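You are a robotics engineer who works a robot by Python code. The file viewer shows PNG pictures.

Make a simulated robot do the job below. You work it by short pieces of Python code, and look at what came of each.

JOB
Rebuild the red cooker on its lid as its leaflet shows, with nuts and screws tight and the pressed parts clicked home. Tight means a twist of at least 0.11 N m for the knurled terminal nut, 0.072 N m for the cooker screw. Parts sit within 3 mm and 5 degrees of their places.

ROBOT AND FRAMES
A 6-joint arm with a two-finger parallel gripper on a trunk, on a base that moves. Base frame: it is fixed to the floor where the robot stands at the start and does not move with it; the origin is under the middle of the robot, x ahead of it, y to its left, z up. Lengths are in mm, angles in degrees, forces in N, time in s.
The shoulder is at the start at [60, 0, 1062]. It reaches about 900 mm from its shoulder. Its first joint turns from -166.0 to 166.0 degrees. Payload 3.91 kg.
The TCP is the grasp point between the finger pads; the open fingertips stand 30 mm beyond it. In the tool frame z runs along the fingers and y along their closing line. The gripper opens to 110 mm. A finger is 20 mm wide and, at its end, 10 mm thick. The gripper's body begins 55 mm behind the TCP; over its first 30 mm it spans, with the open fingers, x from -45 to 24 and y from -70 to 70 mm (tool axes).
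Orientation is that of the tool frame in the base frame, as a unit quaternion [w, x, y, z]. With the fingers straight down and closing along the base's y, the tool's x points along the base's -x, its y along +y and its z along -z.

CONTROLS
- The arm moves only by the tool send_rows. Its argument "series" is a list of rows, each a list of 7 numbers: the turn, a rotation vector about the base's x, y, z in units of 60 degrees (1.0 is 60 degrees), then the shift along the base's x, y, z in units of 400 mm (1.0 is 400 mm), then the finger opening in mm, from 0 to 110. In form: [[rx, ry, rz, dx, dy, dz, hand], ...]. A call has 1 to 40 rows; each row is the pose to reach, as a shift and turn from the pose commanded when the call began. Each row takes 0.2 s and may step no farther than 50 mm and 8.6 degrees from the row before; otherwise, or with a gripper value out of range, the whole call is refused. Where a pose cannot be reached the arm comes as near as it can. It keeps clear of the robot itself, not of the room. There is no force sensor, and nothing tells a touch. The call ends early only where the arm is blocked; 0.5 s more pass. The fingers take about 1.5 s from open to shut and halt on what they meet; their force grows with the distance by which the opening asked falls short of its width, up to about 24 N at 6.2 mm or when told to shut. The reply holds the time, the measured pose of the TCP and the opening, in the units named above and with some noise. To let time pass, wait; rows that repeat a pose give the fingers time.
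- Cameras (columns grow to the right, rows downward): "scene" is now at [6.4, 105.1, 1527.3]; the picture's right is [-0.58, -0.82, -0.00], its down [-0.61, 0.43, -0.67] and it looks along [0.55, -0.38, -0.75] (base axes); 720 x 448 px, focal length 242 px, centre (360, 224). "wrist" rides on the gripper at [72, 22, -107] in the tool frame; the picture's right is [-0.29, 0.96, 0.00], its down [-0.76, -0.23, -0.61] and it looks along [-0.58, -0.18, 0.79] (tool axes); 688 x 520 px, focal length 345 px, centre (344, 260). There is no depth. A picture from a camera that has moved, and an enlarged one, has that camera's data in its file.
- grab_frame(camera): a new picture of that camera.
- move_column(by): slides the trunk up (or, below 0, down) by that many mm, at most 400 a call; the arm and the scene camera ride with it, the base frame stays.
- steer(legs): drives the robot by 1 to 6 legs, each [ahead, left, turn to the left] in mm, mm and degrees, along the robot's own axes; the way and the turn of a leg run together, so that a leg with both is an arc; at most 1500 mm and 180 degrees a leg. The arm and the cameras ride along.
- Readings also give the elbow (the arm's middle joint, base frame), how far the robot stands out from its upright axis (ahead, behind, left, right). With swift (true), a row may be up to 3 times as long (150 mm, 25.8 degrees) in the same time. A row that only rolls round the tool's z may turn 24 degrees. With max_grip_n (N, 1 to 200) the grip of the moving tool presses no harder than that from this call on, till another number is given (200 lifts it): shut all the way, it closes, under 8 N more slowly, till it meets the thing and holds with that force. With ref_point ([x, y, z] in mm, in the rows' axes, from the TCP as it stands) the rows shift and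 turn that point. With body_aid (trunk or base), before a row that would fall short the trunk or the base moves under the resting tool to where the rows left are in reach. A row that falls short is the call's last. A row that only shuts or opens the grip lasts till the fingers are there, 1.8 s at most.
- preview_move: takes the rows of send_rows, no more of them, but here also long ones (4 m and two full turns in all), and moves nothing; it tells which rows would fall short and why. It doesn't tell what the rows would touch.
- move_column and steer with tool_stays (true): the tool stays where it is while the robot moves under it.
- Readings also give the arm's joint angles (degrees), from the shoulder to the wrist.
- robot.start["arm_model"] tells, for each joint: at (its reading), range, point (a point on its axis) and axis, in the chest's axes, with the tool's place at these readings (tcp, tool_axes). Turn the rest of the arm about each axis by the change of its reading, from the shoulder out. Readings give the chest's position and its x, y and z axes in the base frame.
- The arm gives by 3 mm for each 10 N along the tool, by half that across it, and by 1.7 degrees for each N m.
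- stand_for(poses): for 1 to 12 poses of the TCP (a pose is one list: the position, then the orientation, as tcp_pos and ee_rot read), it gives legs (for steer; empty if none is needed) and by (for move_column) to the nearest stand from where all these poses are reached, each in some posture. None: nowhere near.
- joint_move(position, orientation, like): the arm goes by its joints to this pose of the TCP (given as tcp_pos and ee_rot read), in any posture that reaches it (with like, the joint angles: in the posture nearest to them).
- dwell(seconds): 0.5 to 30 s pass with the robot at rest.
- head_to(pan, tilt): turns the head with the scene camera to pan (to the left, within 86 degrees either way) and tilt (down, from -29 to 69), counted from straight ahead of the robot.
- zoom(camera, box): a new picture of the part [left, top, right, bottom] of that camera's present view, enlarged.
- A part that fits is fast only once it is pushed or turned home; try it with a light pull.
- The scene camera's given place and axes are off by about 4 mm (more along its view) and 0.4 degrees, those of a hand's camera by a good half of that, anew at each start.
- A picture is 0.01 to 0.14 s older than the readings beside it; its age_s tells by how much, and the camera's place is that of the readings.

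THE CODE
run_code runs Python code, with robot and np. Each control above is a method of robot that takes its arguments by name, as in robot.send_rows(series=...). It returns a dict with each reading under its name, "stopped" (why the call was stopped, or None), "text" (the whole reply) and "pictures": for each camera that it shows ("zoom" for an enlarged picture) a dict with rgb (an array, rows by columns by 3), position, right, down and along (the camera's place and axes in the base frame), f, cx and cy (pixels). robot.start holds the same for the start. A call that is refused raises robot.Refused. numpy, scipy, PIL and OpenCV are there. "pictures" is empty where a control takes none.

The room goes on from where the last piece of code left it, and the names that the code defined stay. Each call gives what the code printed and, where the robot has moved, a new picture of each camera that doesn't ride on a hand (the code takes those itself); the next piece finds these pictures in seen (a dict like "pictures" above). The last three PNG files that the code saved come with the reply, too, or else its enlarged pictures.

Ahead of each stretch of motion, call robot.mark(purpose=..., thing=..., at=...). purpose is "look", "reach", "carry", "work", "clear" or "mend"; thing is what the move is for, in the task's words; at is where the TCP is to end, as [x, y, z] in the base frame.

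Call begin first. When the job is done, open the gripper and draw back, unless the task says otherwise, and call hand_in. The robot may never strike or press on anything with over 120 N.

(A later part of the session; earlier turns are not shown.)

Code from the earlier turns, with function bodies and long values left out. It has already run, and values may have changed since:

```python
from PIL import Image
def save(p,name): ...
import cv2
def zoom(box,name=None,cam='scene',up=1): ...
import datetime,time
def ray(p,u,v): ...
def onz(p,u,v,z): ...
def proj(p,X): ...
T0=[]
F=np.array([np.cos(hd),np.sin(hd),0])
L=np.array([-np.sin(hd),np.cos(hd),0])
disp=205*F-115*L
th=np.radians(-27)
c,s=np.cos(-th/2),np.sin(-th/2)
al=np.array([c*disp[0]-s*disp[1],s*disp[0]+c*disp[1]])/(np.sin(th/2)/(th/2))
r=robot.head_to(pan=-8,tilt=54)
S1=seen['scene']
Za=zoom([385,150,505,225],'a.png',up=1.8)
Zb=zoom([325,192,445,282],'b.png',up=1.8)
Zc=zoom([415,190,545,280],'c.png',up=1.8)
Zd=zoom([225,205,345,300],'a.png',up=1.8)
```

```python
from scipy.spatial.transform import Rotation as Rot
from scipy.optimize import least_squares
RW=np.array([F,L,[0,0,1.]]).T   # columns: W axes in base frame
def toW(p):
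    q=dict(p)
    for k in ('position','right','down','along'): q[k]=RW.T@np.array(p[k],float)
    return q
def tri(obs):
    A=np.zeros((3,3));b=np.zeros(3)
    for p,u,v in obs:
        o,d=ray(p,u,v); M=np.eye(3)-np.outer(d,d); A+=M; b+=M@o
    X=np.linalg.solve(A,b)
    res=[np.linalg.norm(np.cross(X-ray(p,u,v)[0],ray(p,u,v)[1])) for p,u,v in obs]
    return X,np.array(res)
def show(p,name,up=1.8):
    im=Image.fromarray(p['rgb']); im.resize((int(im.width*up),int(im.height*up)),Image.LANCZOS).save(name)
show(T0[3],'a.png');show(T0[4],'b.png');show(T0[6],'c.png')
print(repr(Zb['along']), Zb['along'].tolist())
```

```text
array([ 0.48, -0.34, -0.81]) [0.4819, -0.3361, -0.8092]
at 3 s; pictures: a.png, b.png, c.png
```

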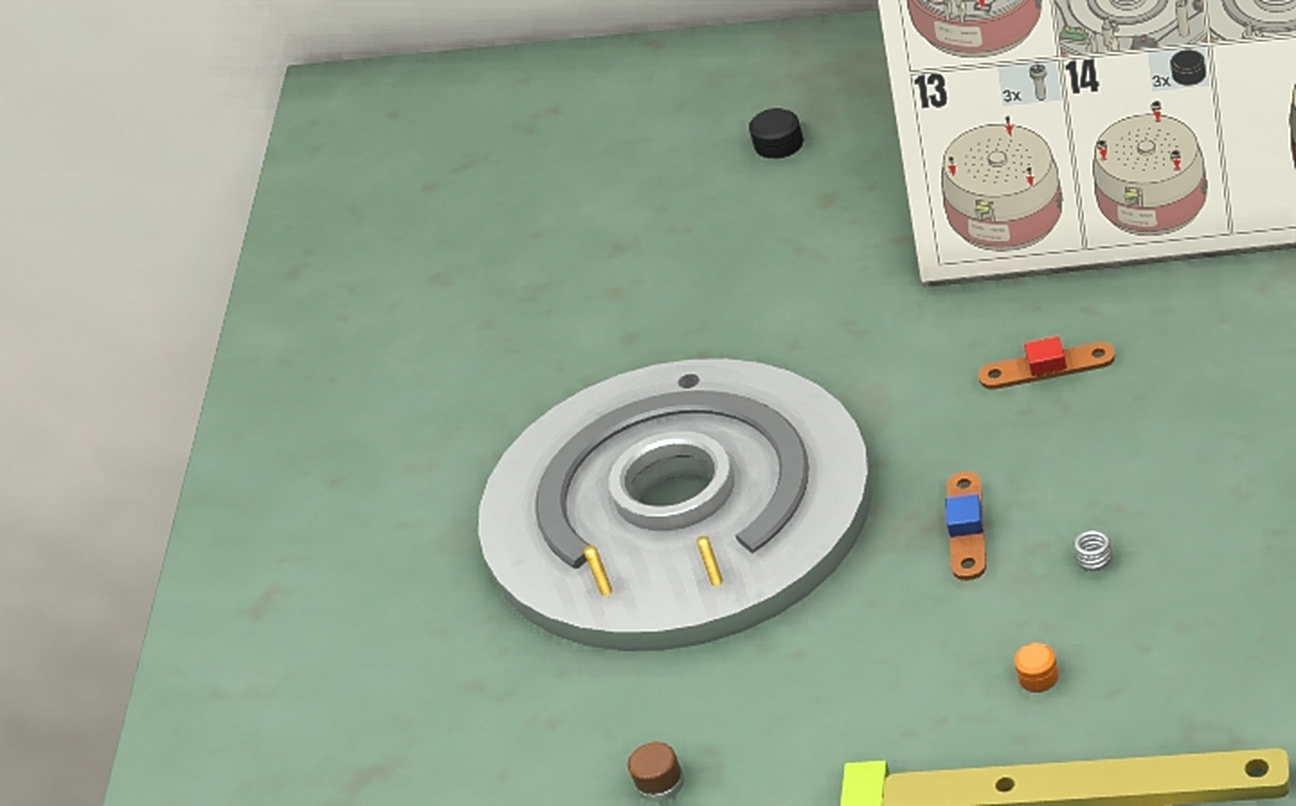

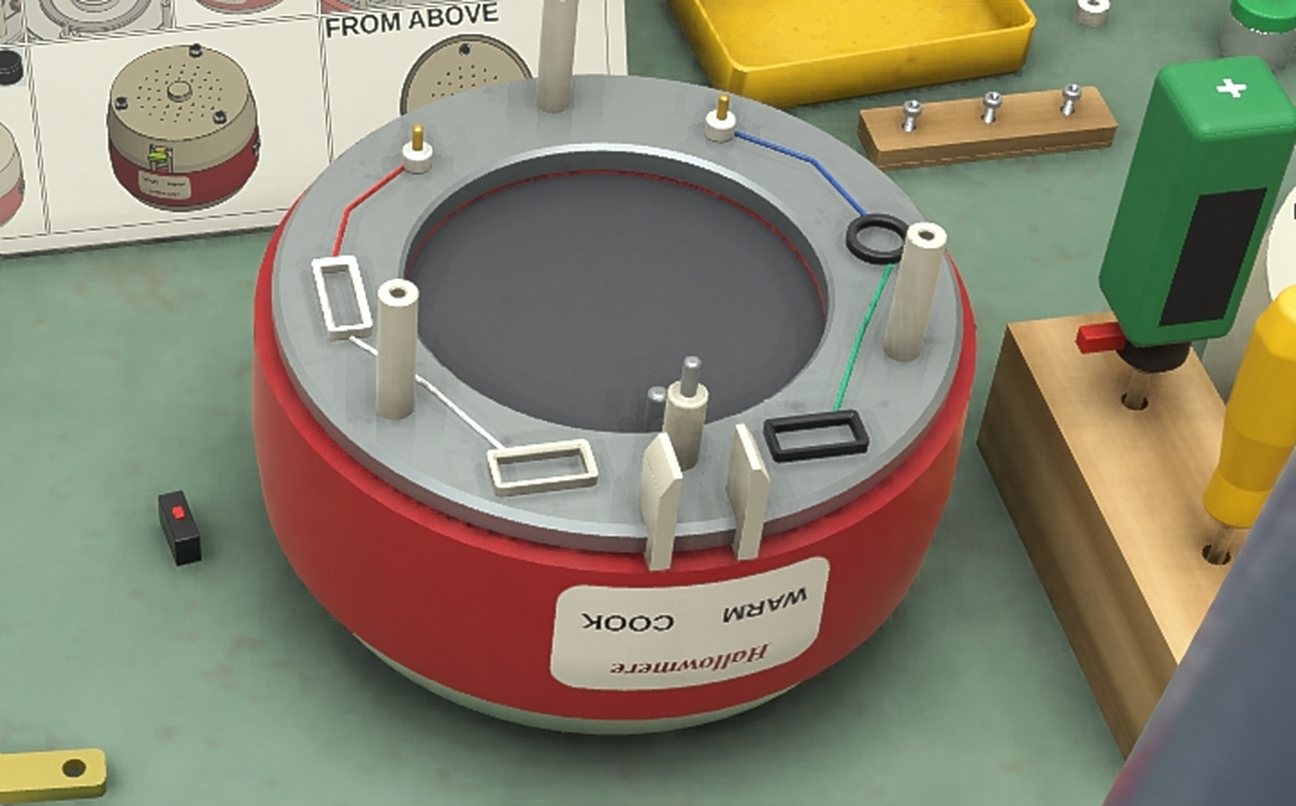

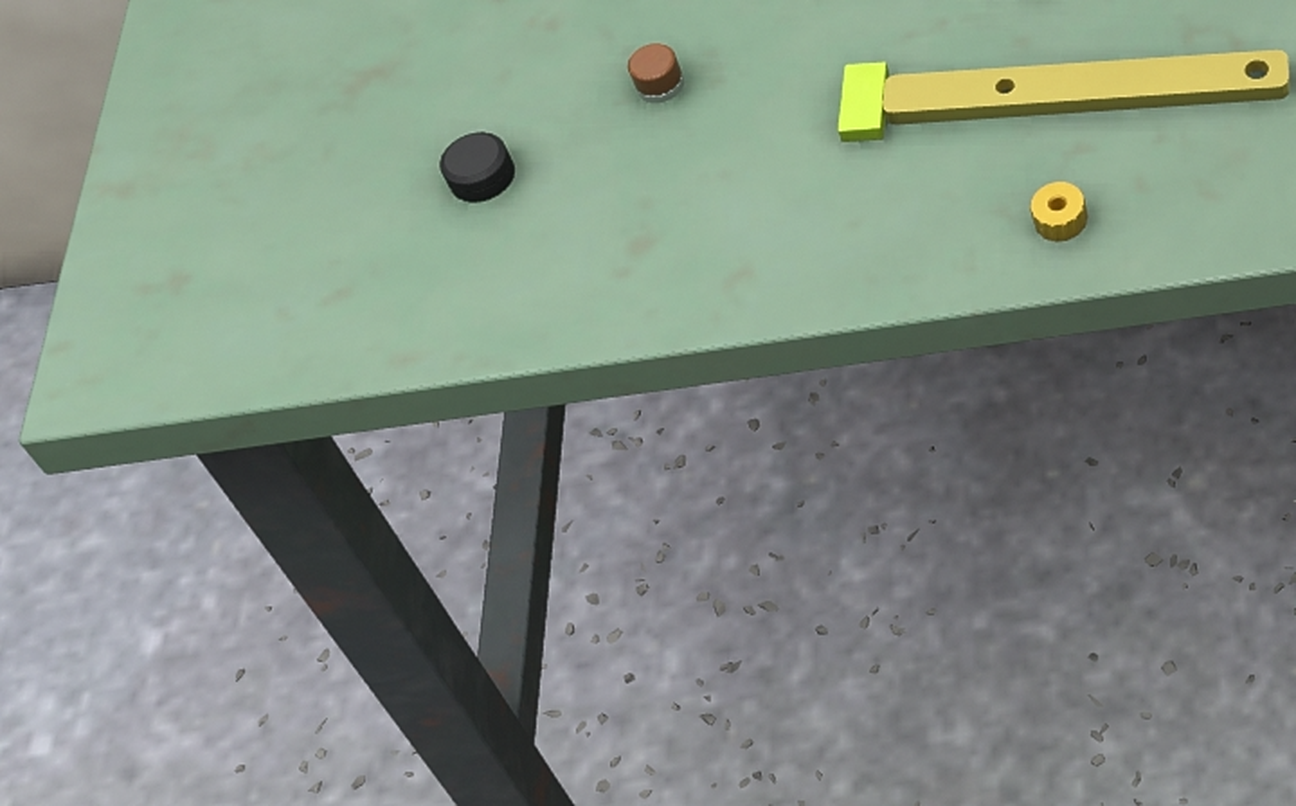

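```python
def ob(p,u,v,up=1.8): return (toW(p),u/up,v/up)
M={
'redL':[ob(T0[3],994,373),ob(Zd,739,162)],
'redR':[ob(T0[3],1098,353),ob(Zd,836,140)],
'blueF':[ob(T0[3],964,483),ob(Zd,706,282)],
'blueN':[ob(T0[3],968,563),ob(Zd,707,371)],
'platehole':[ob(T0[3],688,381),ob(Zd,451,175)],
'boss':[ob(T0[3],669,475),ob(Zd,427,284)],
'pinLtip':[ob(T0[3],590,551),ob(Zd,343,377)],
'pinRtip':[ob(T0[3],704,541),ob(Zd,451,367)],
'pinLbase':[ob(T0[3],606,591),ob(Zd,364,406)],
'pinRbase':[ob(T0[3],716,582),ob(Zd,467,396)],
'lever1':[ob(T0[6],1005,86),ob(Zd,731,619)],
'lever2':[ob(T0[6],1256,69),ob(Zd,969,601)],
'nut1':[ob(T0[6],1057,204),ob(Zd,776,752)],
'foot1':[ob(T0[6],474,159),ob(Zd,227,700)],
'brown':[ob(T0[6],653,62),ob(Zd,400,595)],
'orange':[ob(T0[3],1035,657),ob(Zd,764,481)],
'spring':[ob(T0[3],1092,544),ob(Zd,822,353)],
'switchbtn':[ob(T0[4],179,511),ob(Zb,202,459)],
'postL':[ob(T0[4],398,292),ob(Zb,403,344)],
'postR':[ob(T0[4],926,235),ob(Zb,954,272)],
'studL':[ob(T0[4],418,128),ob(Zb,436,103)],
'studR':[ob(T0[4],723,98),ob(Zb,749,66)],
'pivot':[ob(T0[4],692,362),ob(Zb,707,423)],
'peg':[ob(T0[4],657,394),ob(Zb,674,419)],
'ring':[ob(T0[4],879,236),ob(Zb,904,226)],
'blackrect':[ob(T0[4],817,431),ob(Zb,835,467)],
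'whiterect':[ob(T0[4],542,462),ob(Zb,553,505)],
'fuserect':[ob(T0[4],341,294),ob(Zb,353,296)],
'screw1':[ob(T0[4],912,107),ob(Za,351,444)],
'screw2':[ob(T0[4],992,99),ob(Za,448,433)],
'screw3':[ob(T0[4],1072,91),ob(Za,542,421)],
'drv':[ob(T0[4],1231,89),ob(Za,756,589)],
'drvhole':[ob(T0[4],1134,402),ob(Zc,305,385)],
}
P={}
for k,o in M.items():
    X,res=tri(o); P[k]=X; print(k,X,res)
```

```text
redL [816.88 204.37 731.98] [0.29 0.29]
redR [823.7  158.5  731.75] [0.1 0.1]
blueF [750.41 217.86 732.16] [0.09 0.09]
blueN [702.25 215.97 733.7 ] [0.24 0.24]
platehole [821.15 335.53 740.8 ] [0.28 0.28]
boss [754.57 336.68 749.93] [0.37 0.37]
pinLtip [701.3  360.65 764.54] [0.01 0.01]
pinRtip [699.48 315.67 765.41] [0.09 0.09]
pinLbase [699.93 359.95 741.89] [0.09 0.09]
pinRbase [698.89 316.36 741.67] [0.04 0.04]
lever1 [580.79 201.95 738.3 ] [0. 0.]
lever2 [575.57 106.37 737.96] [0.28 0.28]
nut1 [522.03 183.38 740.01] [0.2 0.2]
foot1 [572.64 397.41 740.69] [0.17 0.17]
brown [607.62 334.17 743.02] [0.04 0.04]
orange [639.32 188.59 742.85] [0.21 0.21]
spring [701.66 164.71 738.13] [0.05 0.05]
switchbtn [694.18  53.   749.09] [0.08 0.08]
postL [619.59 -22.79 925.96] [0.13 0.13]
postR [ 623.62 -212.58  925.27] [0.35 0.35]
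studL [755.54 -53.44 887.36] [0.09 0.09]
studR [ 758.52 -177.07  886.2 ] [0.33 0.33]
pivot [ 581.41 -118.66  915.74] [0.17 0.17]
peg [ 611.13 -117.7   872.21] [0.38 0.38]
ring [ 682.37 -220.77  873.92] [0.22 0.22]
blackrect [ 582.88 -168.96  873.99] [0.08 0.08]
whiterect [581.39 -69.12 874.12] [0.23 0.23]
fuserect [678.79 -11.75 873.91] [0.1 0.1]
screw1 [ 907.4  -322.32  751.31] [0.09 0.09]
screw2 [ 907.75 -362.54  751.49] [0.51 0.51]
screw3 [ 910.81 -403.83  749.43] [0.36 0.36]
drv [ 654.05 -329.26  953.42] [0.32 0.32]
drvhole [ 654.4  -331.11  797.18] [0.44 0.44]
at 3 s; pictures: none, as the robot has not moved
```

```python
t0=time.time()
A=[]
for i in range(20):
    p=robot.grab_frame(camera='wrist')['pictures']['wrist']
    A.append(np.r_[p['position'],p['right'],p['down'],p['along']])
A=np.array(A); print(time.time()-t0)
np.set_printoptions(precision=4)
print(A.mean(0)); print(A.std(0)); print(A[:6,:6])
g=robot.grab_frame(camera='wrist'); print(g['text'],g['taken'])
z=robot.zoom(camera='wrist',box=[286,100,401,187]); print({k:v for k,v in z['pictures']['zoom'].items() if k!='rgb'},z['pictures']['zoom']['rgb'].shape, z['text'])
pv=robot.preview_move(series=[[0,0,0,0.1,0,0,110]]); print(pv)
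np.set_printoptions(precision=2)
```

```text
10.809309959411621
[-134.1    -485.     1233.6       0.6914    0.7225   -0.0005    0.5732   -0.5481    0.6092    0.4398   -0.4216   -0.793 ]
[0. 0. 0. 0. 0. 0. 0. 0. 0. 0. 0. 0.]
[[-134.1    -485.     1233.6       0.6914    0.7225   -0.0005]
 [-134.1    -485.     1233.6       0.6914    0.7225   -0.0005]
 [-134.1    -485.     1233.6       0.6914    0.7225   -0.0005]
 [-134.1    -485.     1233.6       0.6914    0.7225   -0.0005]
 [-134.1    -485.     1233.6       0.6914    0.7225   -0.0005]
 [-134.1    -485.     1233.6       0.6914    0.7225   -0.0005]]
taken 
{'position': array([-134.1, -485. , 1233.6]), 'right': array([ 0.6914,  0.7225, -0.0005]), 'down': array([ 0.5732, -0.5481,  0.6092]), 'along': array([ 0.4398, -0.4216, -0.793 ]), 'f': 2061.1, 'cx': 347.0, 'cy': 956.3, 'age_s': 0.042} (520, 688, 3) 5.98 times; it has an f, cx and cy of its own
{'stopped': None, 'text': 'every row is in reach', 'every row is in reach': '', 'pictures': {}}
at 3 s; pictures: scene, 056_zoom.png
```

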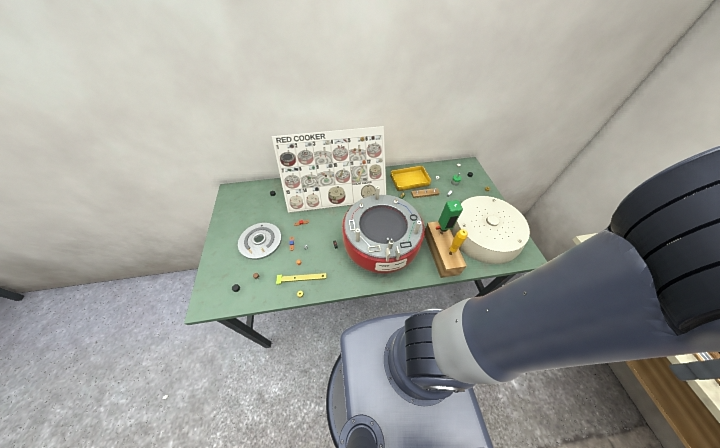

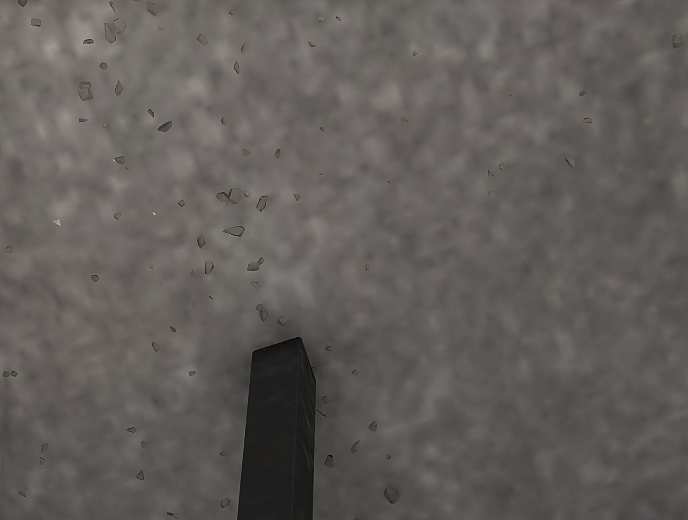

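```python
np.set_printoptions(precision=4)
for i in range(3):
    r=robot.dwell(seconds=0.5)
    p=robot.grab_frame(camera='wrist')['pictures']['wrist']
    s=robot.grab_frame(camera='scene')['pictures']['scene']
    print(r['tcp_pos'],r['ee_rot'],r['joint angles'],r['chest position'],r['robot x, y, heading'])
    print('   ',p['position'],p['right'],p['along'],s['position'],s['along'])
np.set_printoptions(precision=2)
```

```text
[-76.8, -537.6, 1127.9] [0.0, 0.232, 0.973, 0.001] [102.3, 17.5, 0.0, 82.2, 0.0, 80.3, -102.2] [125.9, -194.2, 1062.4] [129.8, -192.7, -27.0]
    [-134.1 -485.  1233.6] [ 0.6914  0.7225 -0.0006] [ 0.4398 -0.4216 -0.793 ] [ 203.6  -74.5 1519.2] [ 0.4819 -0.336  -0.8092]
[-76.8, -537.6, 1127.9] [0.0, 0.232, 0.973, 0.001] [102.3, 17.5, 0.0, 82.2, 0.0, 80.3, -102.2] [125.9, -194.2, 1062.4] [129.8, -192.7, -27.0]
    [-134.1 -485.  1233.6] [ 0.6914  0.7225 -0.0006] [ 0.4398 -0.4216 -0.793 ] [ 203.6  -74.5 1519.2] [ 0.4819 -0.336  -0.8092]
[-76.8, -537.7, 1127.9] [0.0, 0.232, 0.973, 0.001] [102.3, 17.5, 0.0, 82.2, 0.0, 80.3, -102.2] [125.9, -194.2, 1062.4] [129.8, -192.7, -27.0]
    [-134.1 -485.  1233.6] [ 0.6914  0.7224 -0.0006] [ 0.4398 -0.4216 -0.793 ] [ 203.6  -74.5 1519.2] [ 0.4819 -0.336  -0.8092]
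at 5 s; pictures: scene
```

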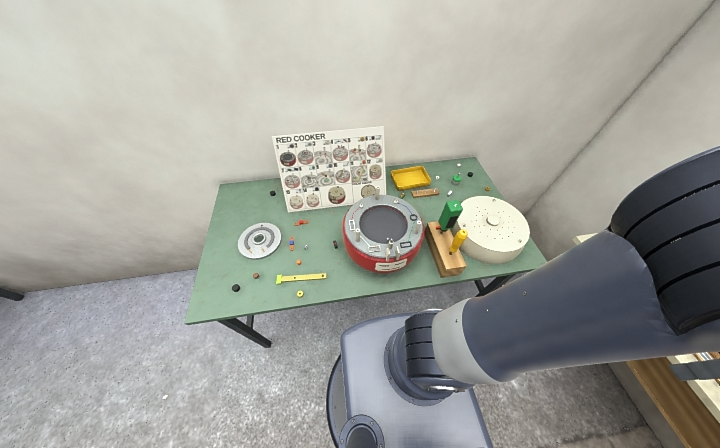

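```python
src=r'''
R0=np.diag([1.,-1,-1])
def Rof(psi,tilt=0,roll=0):
    return Rot.from_euler('z',psi,degrees=True).as_matrix()@R0@Rot.from_euler('y',tilt,degrees=True).as_matrix()@Rot.from_euler('x',roll,degrees=True).as_matrix()
# state vector: f,l,z,psi,tilt,roll,grip  (table frame W)
def wp(prev,**k):
    s=np.array(prev,float)
    if 'p' in k: s[:3]=k['p']
    if 'd' in k: s[:3]+=np.array(k['d'],float)
    for i,n in enumerate(('f','l','z','psi','tilt','roll','g')):
        if n in k: s[i]=k[n]
    return s
def plan(start,ways,v=44.,w=8.0,rr=60.):
    pts=[np.array(start,float)]; vs=[]; rs=[]
    for k in ways:
        pts.append(wp(pts[-1],**{a:b for a,b in k.items() if a not in('v','r')})); vs.append(k.get('v',v)); rs.append(k.get('r',rr))
    dense=[];vv=[]
    n=len(pts); cur=pts[0]
    def line(a,b,vel):
        for t in np.linspace(0,1,60)[1:]: dense.append(a+(b-a)*t); vv.append(vel)
    dense.append(cur); vv.append(vs[0])
    for i in range(1,n):
        if i==n-1 or rs[i-1]<=0: line(cur,pts[i],vs[i-1]); cur=pts[i]; continue
        l0=np.linalg.norm(pts[i][:3]-pts[i-1][:3]); l1=np.linalg.norm(pts[i+1][:3]-pts[i][:3])
        a=pts[i]+(pts[i-1]-pts[i])*min(0.5,rs[i-1]/max(l0,1e-6)); b=pts[i]+(pts[i+1]-pts[i])*min(0.5,rs[i-1]/max(l1,1e-6))
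        line(cur,a,vs[i-1])
        for t in np.linspace(0,1,40)[1:]:
            dense.append((1-t)**2*a+2*t*(1-t)*pts[i]+t*t*b); vv.append(vs[i-1]*(1-t)+vs[i]*t)
        cur=b
    D=np.array(dense); vv=np.array(vv)
    dp=np.linalg.norm(np.diff(D[:,:3],axis=0),axis=1); da=np.linalg.norm(np.diff(D[:,3:6],axis=0),axis=1)
    ds=np.maximum(np.maximum(dp/vv[1:],da/w),1e-9); S=np.r_[0,np.cumsum(ds)]; T=S[-1]
    if T<1e-3: return D[-1:]
    e=min(1.5,T)   # ease time in rows
    N=int(np.ceil(T+e)); ts=np.arange(1,N+1)*(T+e)/N
    def sof(t):
        if t<e: return t*t/(2*e)
        if t>T: return T-(T+e-t)**2/(2*e)
        return t-e/2
    ss=[sof(t) for t in ts]
    out=np.array([[np.interp(s,S,D[:,j]) for j in range(7)] for s in ss]); out[-1]=D[-1]
    return out
def torows(start,path):
    Rs=Rof(*start[3:6]); rows=[]; prev=np.zeros(3)
    for s in path:
        rv=Rot.from_matrix(RW@Rof(*s[3:6])@Rs.T@RW.T).as_rotvec(); a=np.linalg.norm(rv)
        if a>1e-6:
            c=[rv*(a+k*2*np.pi)/a for k in(-2,-1,0,1)]; rv=min(c,key=lambda x:np.linalg.norm(x-prev))
        prev=rv
        rows.append([float(x) for x in np.r_[np.degrees(rv)/60,RW@(s[:3]-start[:3])/400,np.clip(s[6],0,110)]])
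    return rows
def readW(r):
    p=RW.T@np.array(r['tcp_pos']); q=r['ee_rot']; R=RW.T@Rot.from_quat([q[1],q[2],q[3],q[0]]).as_matrix()
    return p,R
LOG=[]
def report(r,quiet=False):
    global last
    last=r; p,R=readW(r); e=np.degrees(Rot.from_matrix(R@Rof(*C[3:6]).T).as_rotvec())
    LOG.append((C.copy(),p,e,r['gripper_width'],r['joint angles'],r['time']))
    if not quiet or r['stopped']: print('t',r['time'],'cmd',C,'| err',p-C[:3],'rot',e,'| w',r['gripper_width'],'| j',r['joint angles'],'| trunk',r['trunk travel left (down, up)'][1],'| stop',r['stopped'])
def send(path,quiet=False,**kw):
    global C
    path=np.array(path); n=int(np.ceil(len(path)/40)); 
    for part in np.array_split(path,n):
        r=robot.send_rows(series=torows(C,part),**kw); C=part[-1].copy(); report(r,quiet)
        if r['stopped']: print(r['text']); raise RuntimeError('stopped: %s'%r['stopped'])
    return r
def go(*ways,v=44.,w=8.,rr=60.,quiet=False,**kw):
    return send(plan(C,ways,v,w,rr),quiet,**kw)
def prev(*ways,start=None,**k):
    path=plan(C if start is None else start,ways,**k)
    if start is not None: path=np.vstack([plan(C,[dict(zip(('f','l','z','psi','tilt','roll','g'),start))])[::3],path])
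    n=len(path)
    if n>40: path=path[np.round(np.linspace(0,n-1,40)).astype(int)]
    print(n,'rows:',robot.preview_move(series=torows(C,path))['text'])
def grip(g,force=None,quiet=False):
    kw={} if force is None else dict(max_grip_n=force)
    return send([wp(C,g=g)],quiet,**kw)
def mark(purpose,thing,at): robot.mark(purpose=purpose,thing=thing,at=[float(x) for x in RW@np.array(at[:3],float)])
def wshot(name=None,up=1.5):
    p=toW(robot.grab_frame(camera='wrist')['pictures']['wrist']); p['C']=C.copy()
    if name: show(p,name,up)
    return p
def zat(X,k=6,cam='wrist',base=None):
    b=base or toW(robot.grab_frame(camera=cam)['pictures'][cam]); H,Wd=b['rgb'].shape[:2]
    u,v=proj(b,X) if len(X)==3 else X
    w,h=Wd/k,H/k; l=int(round(np.clip(u-w/2,0,Wd-w))); t=int(round(np.clip(v-h/2,0,H-h)))
    p=toW(zoom([l,t,min(Wd,l+int(np.ceil(w))),min(H,t+int(np.ceil(h)))],cam=cam)); p['C']=C.copy(); return p
'''
exec(src)
r=robot.start
p0=np.array([-26.5,-396.5,1127.5])-np.array([-1.3,-0.7,0])*0
p,R=readW(dict(tcp_pos=[-77.0,-537.1,1127.5],ee_rot=[0,0.232,0.973,0.001])); print(p,np.degrees(np.arctan2(R[1,0],R[0,0])))
C=np.r_[p,180.1,0,0,110]
prev(dict(f=480,l=-400,z=1110,psi=225,r=150),dict(f=640,l=-140,z=1060,psi=275))
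prev(dict(f=480,l=-400,z=1110,psi=225,r=150),dict(f=640,l=-140,z=1060,psi=275),dict(f=755,l=337,z=900,psi=360),dict(z=772))
```

```text
[ 175.23 -513.52 1127.5 ] -179.8221178595235
16 rows: every row is in reach
30 rows: every row is in reach
at 5 s; pictures: scene
```

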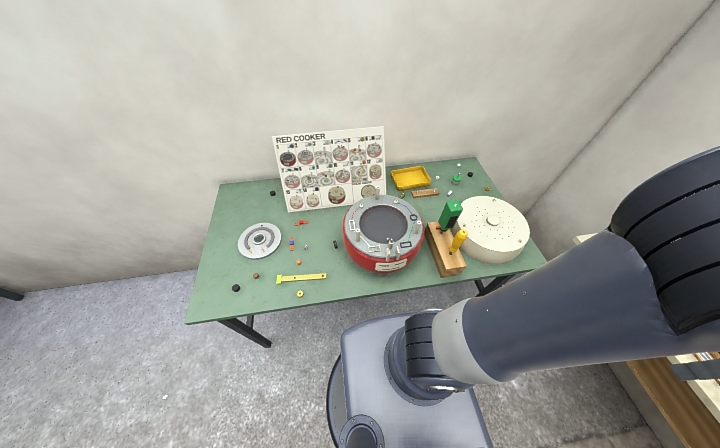

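```python
T1=[toW(zoom([u,v,u+120,v+75])) for v in (150,215,250) for u in (220,325,420)]
mark('reach','heating plate',[755,337,772])
go(dict(f=450,l=-400,z=1115,psi=212,g=95,r=150),dict(f=600,l=-190,z=1085,psi=240,g=84))
WA=wshot('a.png',2)
```

```text
t 8.9 cmd [ 600. -190. 1085.  240.    0.    0.   84.] | err [-0.17  0.68  1.2 ] rot [-0.16  0.17  0.24] | w 84.0 | j [12.6, 10.7, 0.0, 97.5, -0.1, 71.9, -72.6] | trunk 88.0 | stop None
at 9 s; pictures: scene, a.png
```

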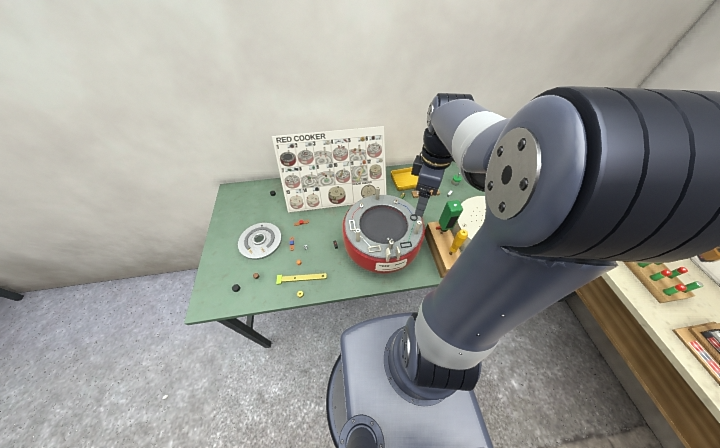

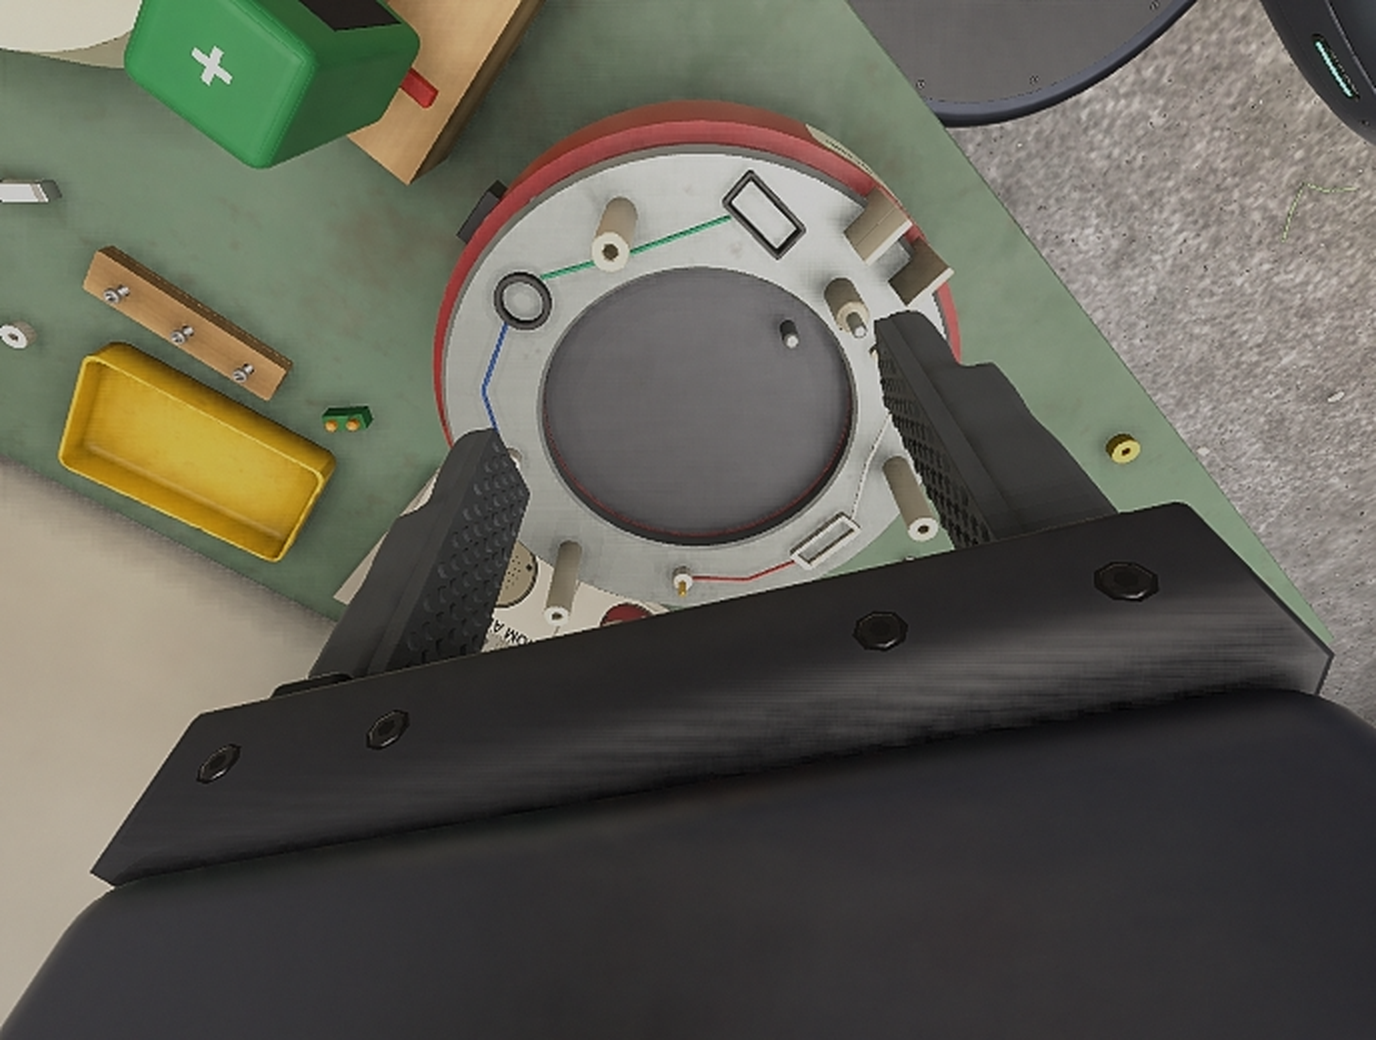

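```python
src2=r'''
from PIL import ImageDraw, ImageFont
from scipy import ndimage as ndi
V={}
def mosaic(name=None,cols=(0,1,2,3),rows=(0,1,2)):
    b=wshot(); big=cv2.resize(b['rgb'],None,fx=4,fy=4,interpolation=cv2.INTER_CUBIC)
    for j in rows:
        for i in cols:
            p=zoom([172*i,130*j,172*i+172,130*j+130],cam='wrist')
            big[520*j:520*j+520,688*i:688*i+688]=p['rgb']
    q=dict(b); q.update(rgb=big[:1560].copy(),f=p['f'],cx=1376.,cy=1040.,read=LOG[-1])
    if name: V[name]=q
    return q
try: FONT=ImageFont.truetype('DejaVuSans.ttf',13)
except Exception: FONT=ImageFont.load_default()
def crop(p,c,hw=150,up=3,pts=(),lines=(),hh=None,gain=1.0,step=None):
    u,v=(proj(p,c) if len(c)==3 else c); hh=hh or hw
    l,t=int(round(u-hw)),int(round(v-hh))
    im=Image.fromarray(p['rgb']).crop((l,t,l+2*hw,t+2*hh)).resize((int(2*hw*up),int(2*hh*up)),Image.BICUBIC)
    if gain!=1: im=im.point(lambda x:min(255,int(255*(x/255)**(1/gain))))
    d=ImageDraw.Draw(im); step=step or (20 if up>=3 else 50 if up>=1.2 else 100 if up>=0.6 else 200)
    for x in range((l//step+1)*step,l+2*hw,step): d.line([((x-l)*up,0),((x-l)*up,6)],fill=(255,255,0)); d.text(((x-l)*up+2,6),str(x),fill=(255,255,0),font=FONT,stroke_width=1,stroke_fill=(0,0,0))
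    for y in range((t//step+1)*step,t+2*hh,step): d.line([(0,(y-t)*up),(6,(y-t)*up)],fill=(255,255,0)); d.text((8,(y-t)*up-6),str(y),fill=(255,255,0),font=FONT,stroke_width=1,stroke_fill=(0,0,0))
    for q in pts:
        q=proj(p,q) if len(q)==3 else q; x,y=(q[0]-l)*up,(q[1]-t)*up
        d.line([(x-5,y),(x+5,y)],fill=(255,0,255)); d.line([(x,y-5),(x,y+5)],fill=(255,0,255))
    cols=[(255,0,255),(0,255,255),(255,255,0),(0,255,0)]
    for i,ln in enumerate(lines):
        col=cols[0]
        if isinstance(ln,tuple): ln,ci=ln; col=cols[ci]
        q=np.array(ln,float); q=proj(p,q) if q.shape[1]==3 else q
        for a in q: x,y=(a[0]-l)*up,(a[1]-t)*up; d.rectangle([x-0.6,y-0.6,x+0.6,y+0.6],fill=col)
    return im
def sheet(ims,name,nc=None):
    nc=nc or min(len(ims),3); w=max(i.width for i in ims); h=max(i.height for i in ims); nr=-(-len(ims)//nc)
    S=Image.new('RGB',(nc*(w+4),nr*(h+4)))
    for k,i in enumerate(ims): S.paste(i,((k%nc)*(w+4),(k//nc)*(h+4)))
    S.save(name)
def circ(c,r,n=72,a0=0,a1=360):
    a=np.radians(np.linspace(a0,a1,n,endpoint=(a1-a0)<360)); return np.array(c,float)+np.stack([r*np.cos(a),r*np.sin(a),0*a],1)
'''
exec(src2)
t0=time.time(); m=mosaic('A'); print(time.time()-t0,m['f'])
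crop(m,(1400,760),hw=600,hh=560,up=1.2).save('a.png')
```

```text
12.338105916976929 1379.4
at 9 s; pictures: a.png
```

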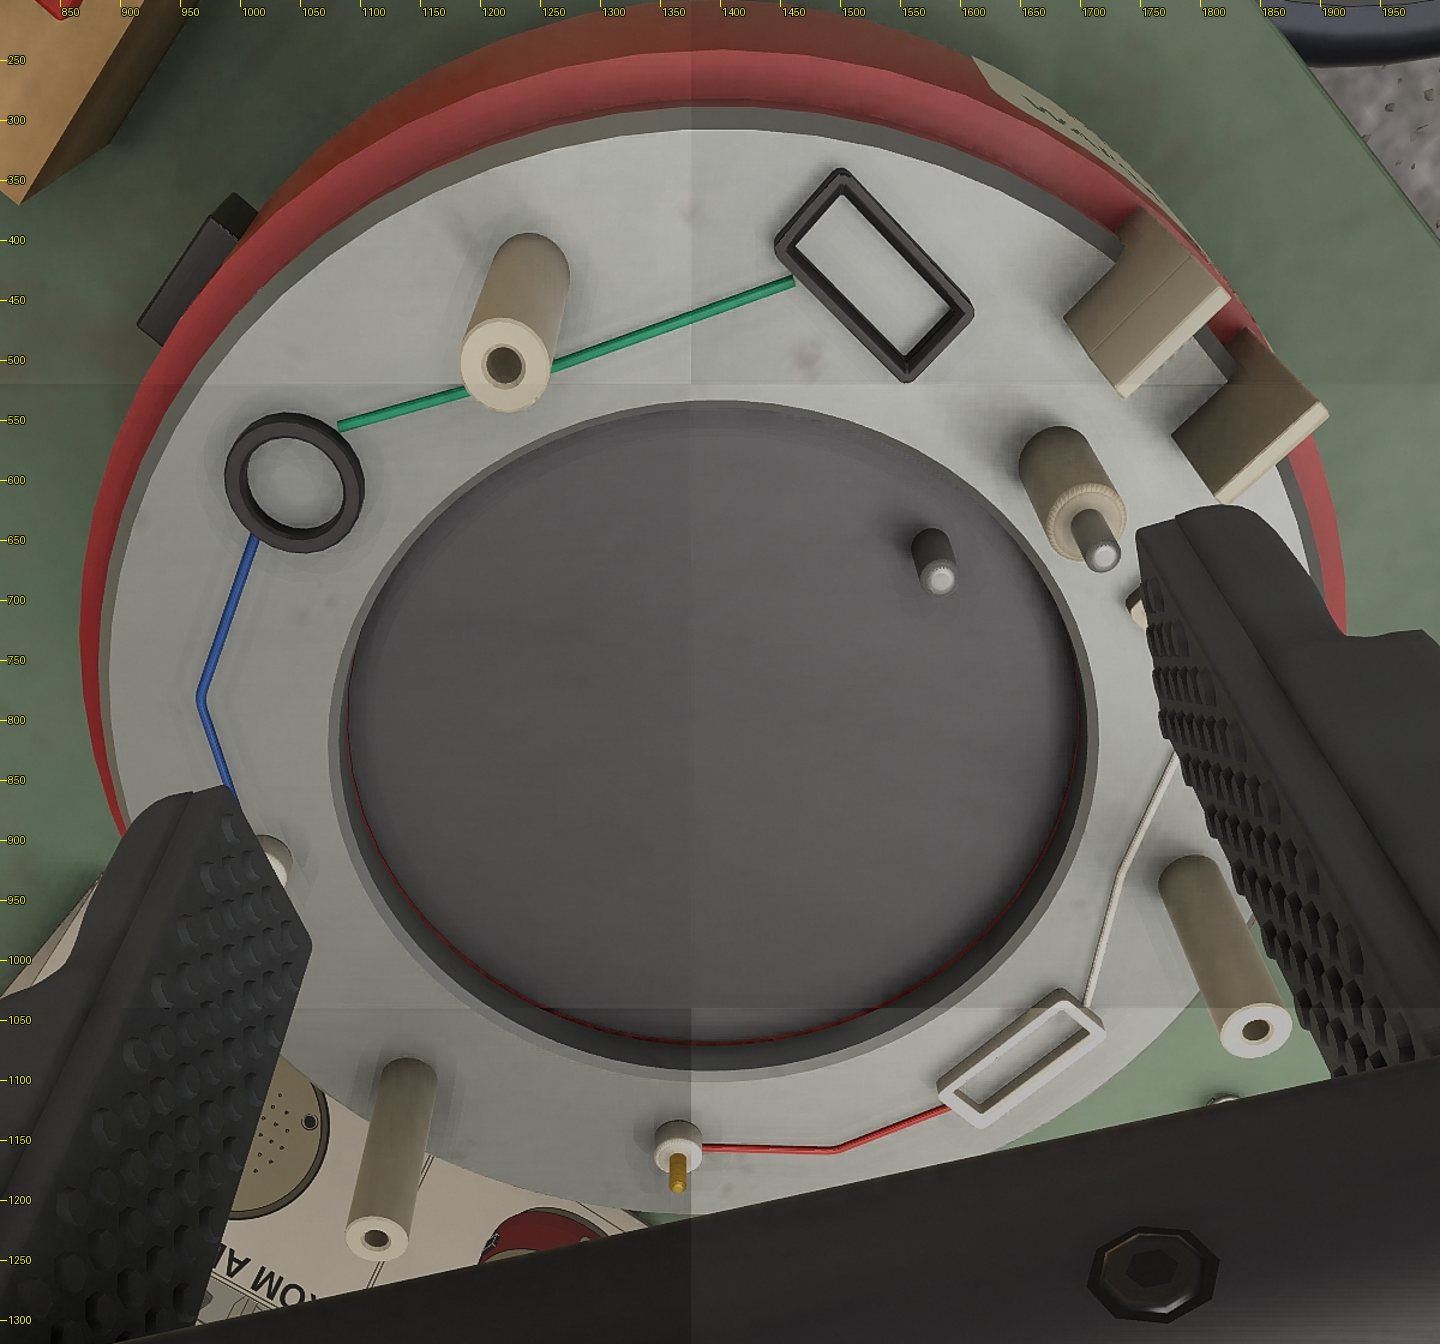

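```python
go(dict(f=680,l=-120,z=1020,psi=285,g=84))
m=mosaic('B')
crop(m,(1376,700),hw=900,hh=700,up=0.8).save('a.png')
```

```text
t 11.1 cmd [ 680. -120. 1020.  285.    0.    0.   84.] | err [ 0.92 -0.05 -0.2 ] rot [-0.01  0.26  0.23] | w 84.0 | j [0.9, 25.9, 0.0, 90.7, 0.0, 63.5, -105.9] | trunk 88.0 | stop None
at 11 s; pictures: scene, a.png
```

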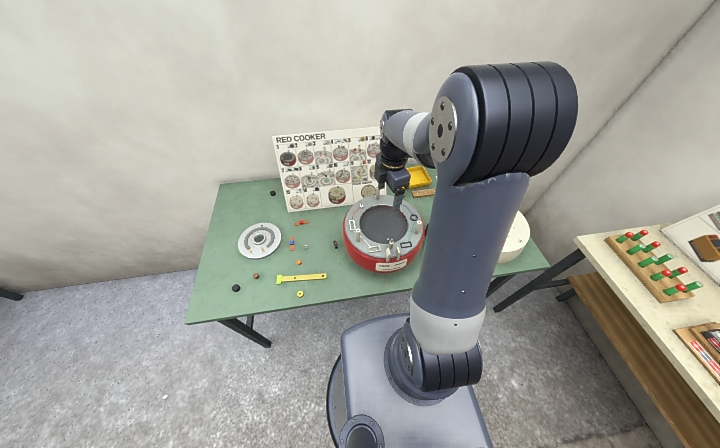

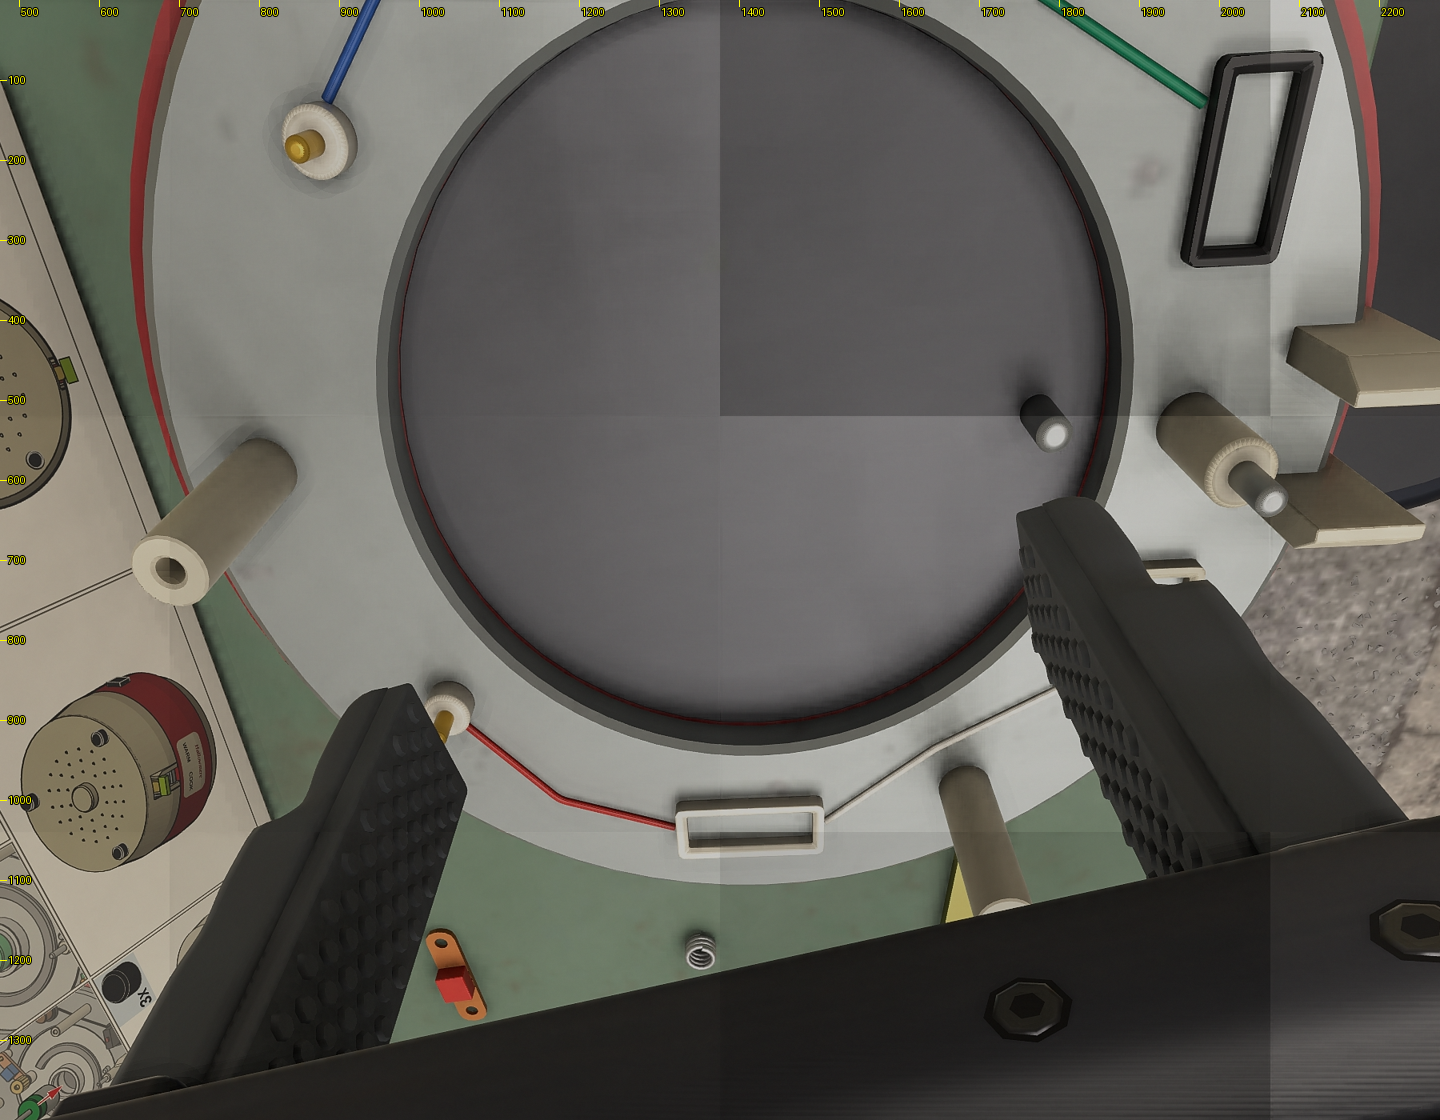

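```python
go(dict(f=715,l=130,z=990,psi=325,r=120),dict(f=752,l=330,z=880,psi=355))
m=mosaic('C')
crop(m,(1376,700),hw=900,hh=700,up=0.8).save('a.png')
```

```text
t 14.3 cmd [752. 330. 880. 355.   0.   0.  84.] | err [0.95 0.45 1.1 ] rot [-0.11 -0.02  0.06] | w 84.0 | j [-41.9, 74.1, 0.0, 28.9, 0.0, 77.0, -132.9] | trunk 88.0 | stop None
at 14 s; pictures: scene, a.png
```

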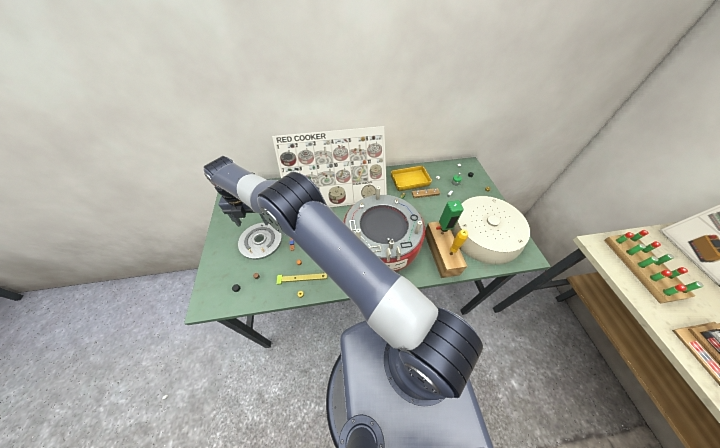

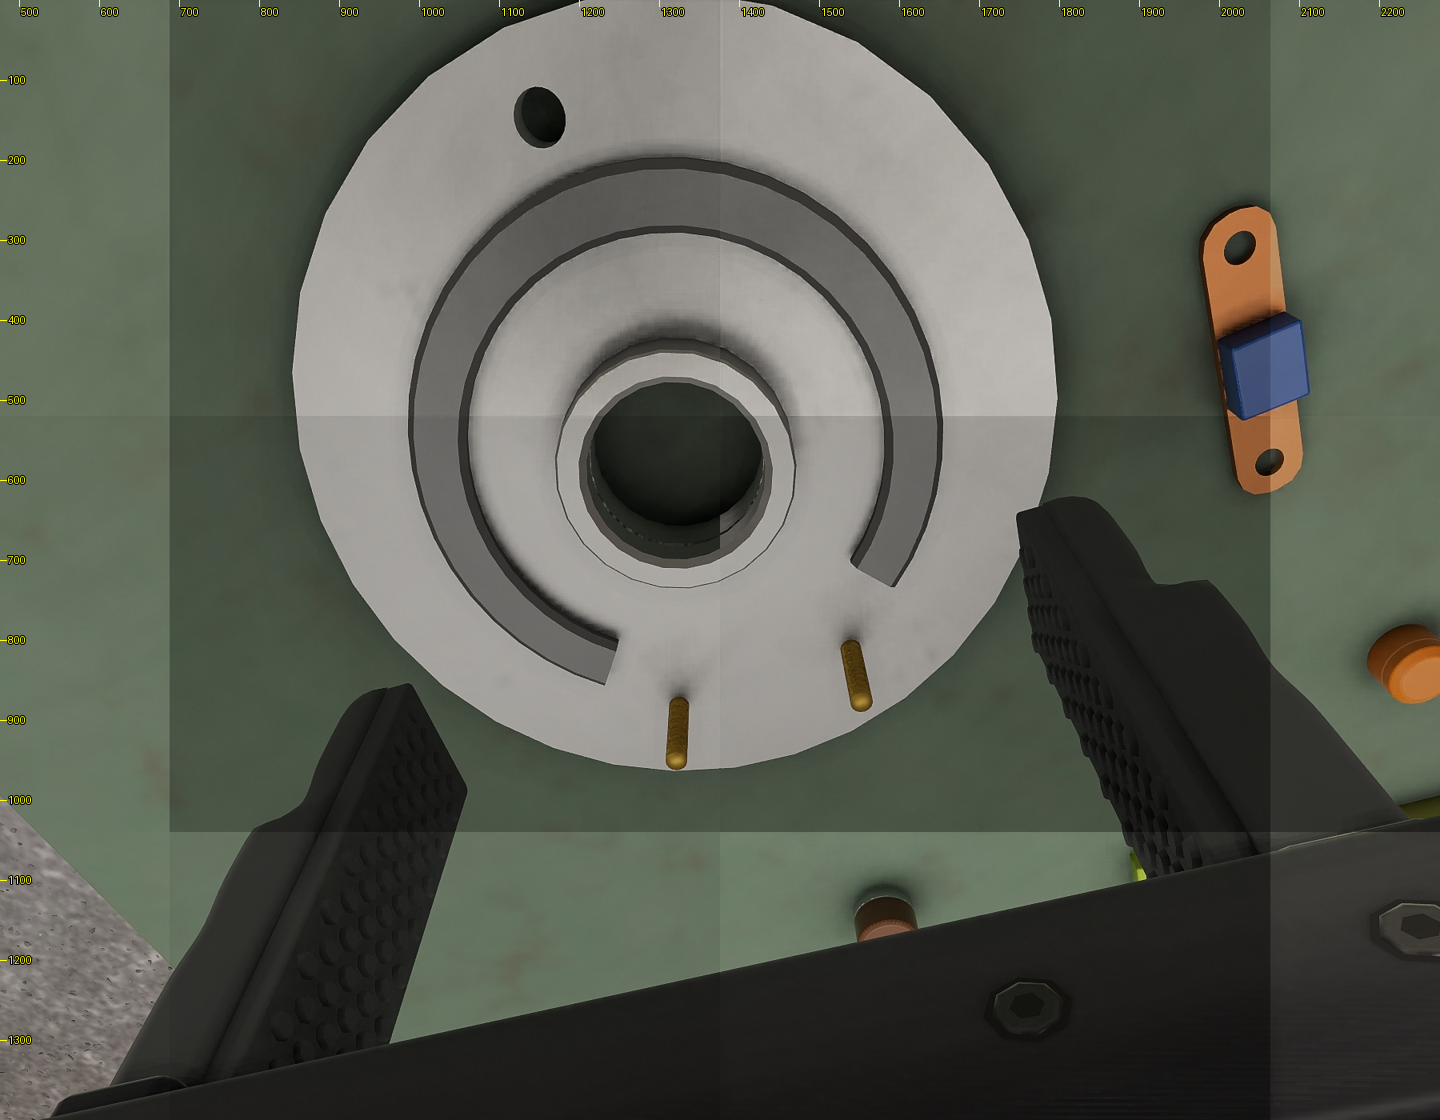

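```python
src3=r'''
def mosaic(name=None,cols=(0,1,2,3),rows=(0,1,2)):
    b=wshot(); big=cv2.resize(b['rgb'],None,fx=4,fy=4,interpolation=cv2.INTER_CUBIC)
    for j in rows:
        for i in cols:
            p=zoom([172*i,130*j,172*i+172,130*j+130],cam='wrist')
            big[520*j:520*j+520,688*i:688*i+688]=match(p['rgb'],big[520*j:520*j+520,688*i:688*i+688])
    q=dict(b); q.update(rgb=big[:1560].copy(),f=p['f'],cx=1376.,cy=1040.,read=LOG[-1])
    if name: V[name]=q
    return q
def match(t,ref):
    g=ref.reshape(-1,3).mean(0)/np.maximum(t.reshape(-1,3).mean(0),1)
    return np.clip(t*g,0,255).astype(np.uint8)
def edges(p,pts3,tang3,win=5.,pol=0,sig=1.0):
    q=proj(p,pts3); t=proj(p,pts3+tang3*0.01)-q; t/=np.linalg.norm(t,axis=1)[:,None]+1e-12
    n=np.stack([t[:,1],-t[:,0]],1)
    s=np.arange(-win-3,win+3.01,0.25)
    prof=0
    for o in (-1.,0,1.):
        xy=q[:,None,:]+n[:,None,:]*s[None,:,None]+t[:,None,:]*o
        x0,y0=np.floor(xy.reshape(-1,2).min(0)-3).astype(int); x1,y1=np.ceil(xy.reshape(-1,2).max(0)+3).astype(int)
        x0=max(x0,0);y0=max(y0,0); sub=p['rgb'][y0:max(y1,y0+2),x0:max(x1,x0+2)].astype(np.float32)
        if sub.size==0: return q,n,np.zeros(len(q))
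        prof=prof+np.stack([ndi.map_coordinates(sub[...,c],[xy[...,1]-0.5-y0,xy[...,0]-0.5-x0],order=1,mode='nearest') for c in range(3)],-1)/3
    g=ndi.gaussian_filter1d(prof,sig*4,axis=1,order=1)*4
    mag=np.linalg.norm(g,axis=2) if pol==0 else np.maximum(0,pol*g.sum(2)/1.73)
    mag[:,np.abs(s)>win]=0
    k=mag.argmax(1); st=mag[np.arange(len(k)),k]; st[np.abs(s[k])>win-0.3]=0
    H,Wd=p['rgb'].shape[:2]; st[(q[:,0]<2)|(q[:,1]<2)|(q[:,0]>Wd-2)|(q[:,1]>H-2)]=0
    return q+n*s[k][:,None],n,st
def fitc(p,c,r,win=6.,pol=0,arc=(0,360),fixr=False,thr=2.0,n=90,it=4):
    # horizontal circle at fixed height c[2]; returns centre, radius, rms(px), edge points. pol=+1: brighter outside
    x=np.array([c[0],c[1],r],float); z=c[2]
    a=np.radians(np.linspace(arc[0],arc[1],n,endpoint=False)); U=np.stack([np.cos(a),np.sin(a),0*a],1); Tn=np.stack([np.sin(a),-np.cos(a),0*a],1)
    for i in range(it):
        e,nn,st=edges(p,np.array([x[0],x[1],z])+x[2]*U,Tn,max(2.5,win*0.6**i),pol)
        ok=st>thr
        if ok.sum()<6: return np.array([x[0],x[1],z]),x[2],99,e
        def res(y): return ((proj(p,np.array([y[0],y[1],z])+(r if fixr else y[2])*U[ok])-e[ok])*nn[ok]).sum(1)
        s=least_squares(res,x,loss='cauchy',f_scale=0.6); x=s.x
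        if fixr: x[2]=r
    return np.array([x[0],x[1],z]),x[2],float(np.median(np.abs(s.fun))*1.48),e[ok]
'''
exec(src3)
ims=[];OB={}
def feat(view,name,uv,z,r,hw=70,**k):
    p=V[view]; c=onz(p,uv[0],uv[1],z) if len(uv)==2 else np.array(uv,float)
    c,r2,rms,e=fitc(p,c,r,**k); q=proj(p,c); OB[(view,name)]=q
    print(view,name,'px',q,'X',c,'r %.2f rms %.2f n %d'%(r2,rms,len(e)))
    ims.append(crop(p,c,hw=hw,up=170/hw,pts=[c],lines=[(circ(c,r2,36),0)],step=50)); return c,r2
feat('A','postR',(1220,505),925,2.9);feat('A','postL',(1846,1057.5),925,2.9);feat('A','postB',(1113,1232),925,2.9)
feat('A','peg',(1582.5,681.7),872,1.8,win=3);feat('A','pivot',(1718,663),916,1.8,win=3);feat('A','ring',(1045,602.5),874,13.5,hw=100)
feat('B','postB',(688.5,712.5),925,2.9);feat('B','peg',(1795,544),872,1.8,win=3);feat('B','pivot',(2065,626),916,1.8,win=3)
feat('A','well',(676,-116,870),84,hw=400,win=12);feat('B','well',(676,-116,870),84,hw=600,win=12)
feat('C','hole',(1151,146),741,4.7,hw=80)
sheet(ims,'a.png',4)
```

```text
A postR px [1220.08  504.54] X [ 621.56 -209.93  925.  ] r 2.76 rms 0.01 n 90
A postL px [1846.65 1058.48] X [618.14 -12.45 925.  ] r 2.73 rms 0.01 n 90
A postB px [1113.72 1232.03] X [ 790.74 -108.38  925.  ] r 2.73 rms 0.01 n 90
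A peg px [1585.2   682.82] X [ 607.87 -111.64  872.  ] r 2.40 rms 0.35 n 72
A pivot px [1720.89  663.69] X [ 577.11 -111.79  916.  ] r 1.92 rms 0.33 n 84
A ring px [1045.83  603.99] X [ 681.43 -219.32  874.  ] r 13.93 rms 0.77 n 74
B postB px [689.18 713.68] X [ 786.58 -109.06  925.  ] r 2.79 rms 0.05 n 90
B peg px [1795.62  545.86] X [ 602.08 -112.67  872.  ] r 2.22 rms 0.41 n 76
B pivot px [2068.    627.41] X [ 570.2  -112.95  916.  ] r 2.02 rms 0.40 n 82
Traceback (most recent call last):
  File "code18", line 55, in <module>
    feat('A','well',(676,-116,870),84,hw=400,win=12);feat('B','well',(676,-116,870),84,hw=600,win=12)
    ~~~~^^^^^^^^^^^^^^^^^^^^^^^^^^^^^^^^^^^^^^^^^^^^
TypeError: feat() missing 1 required positional argument: 'r'
at 14 s; pictures: none, as the robot has not moved
```

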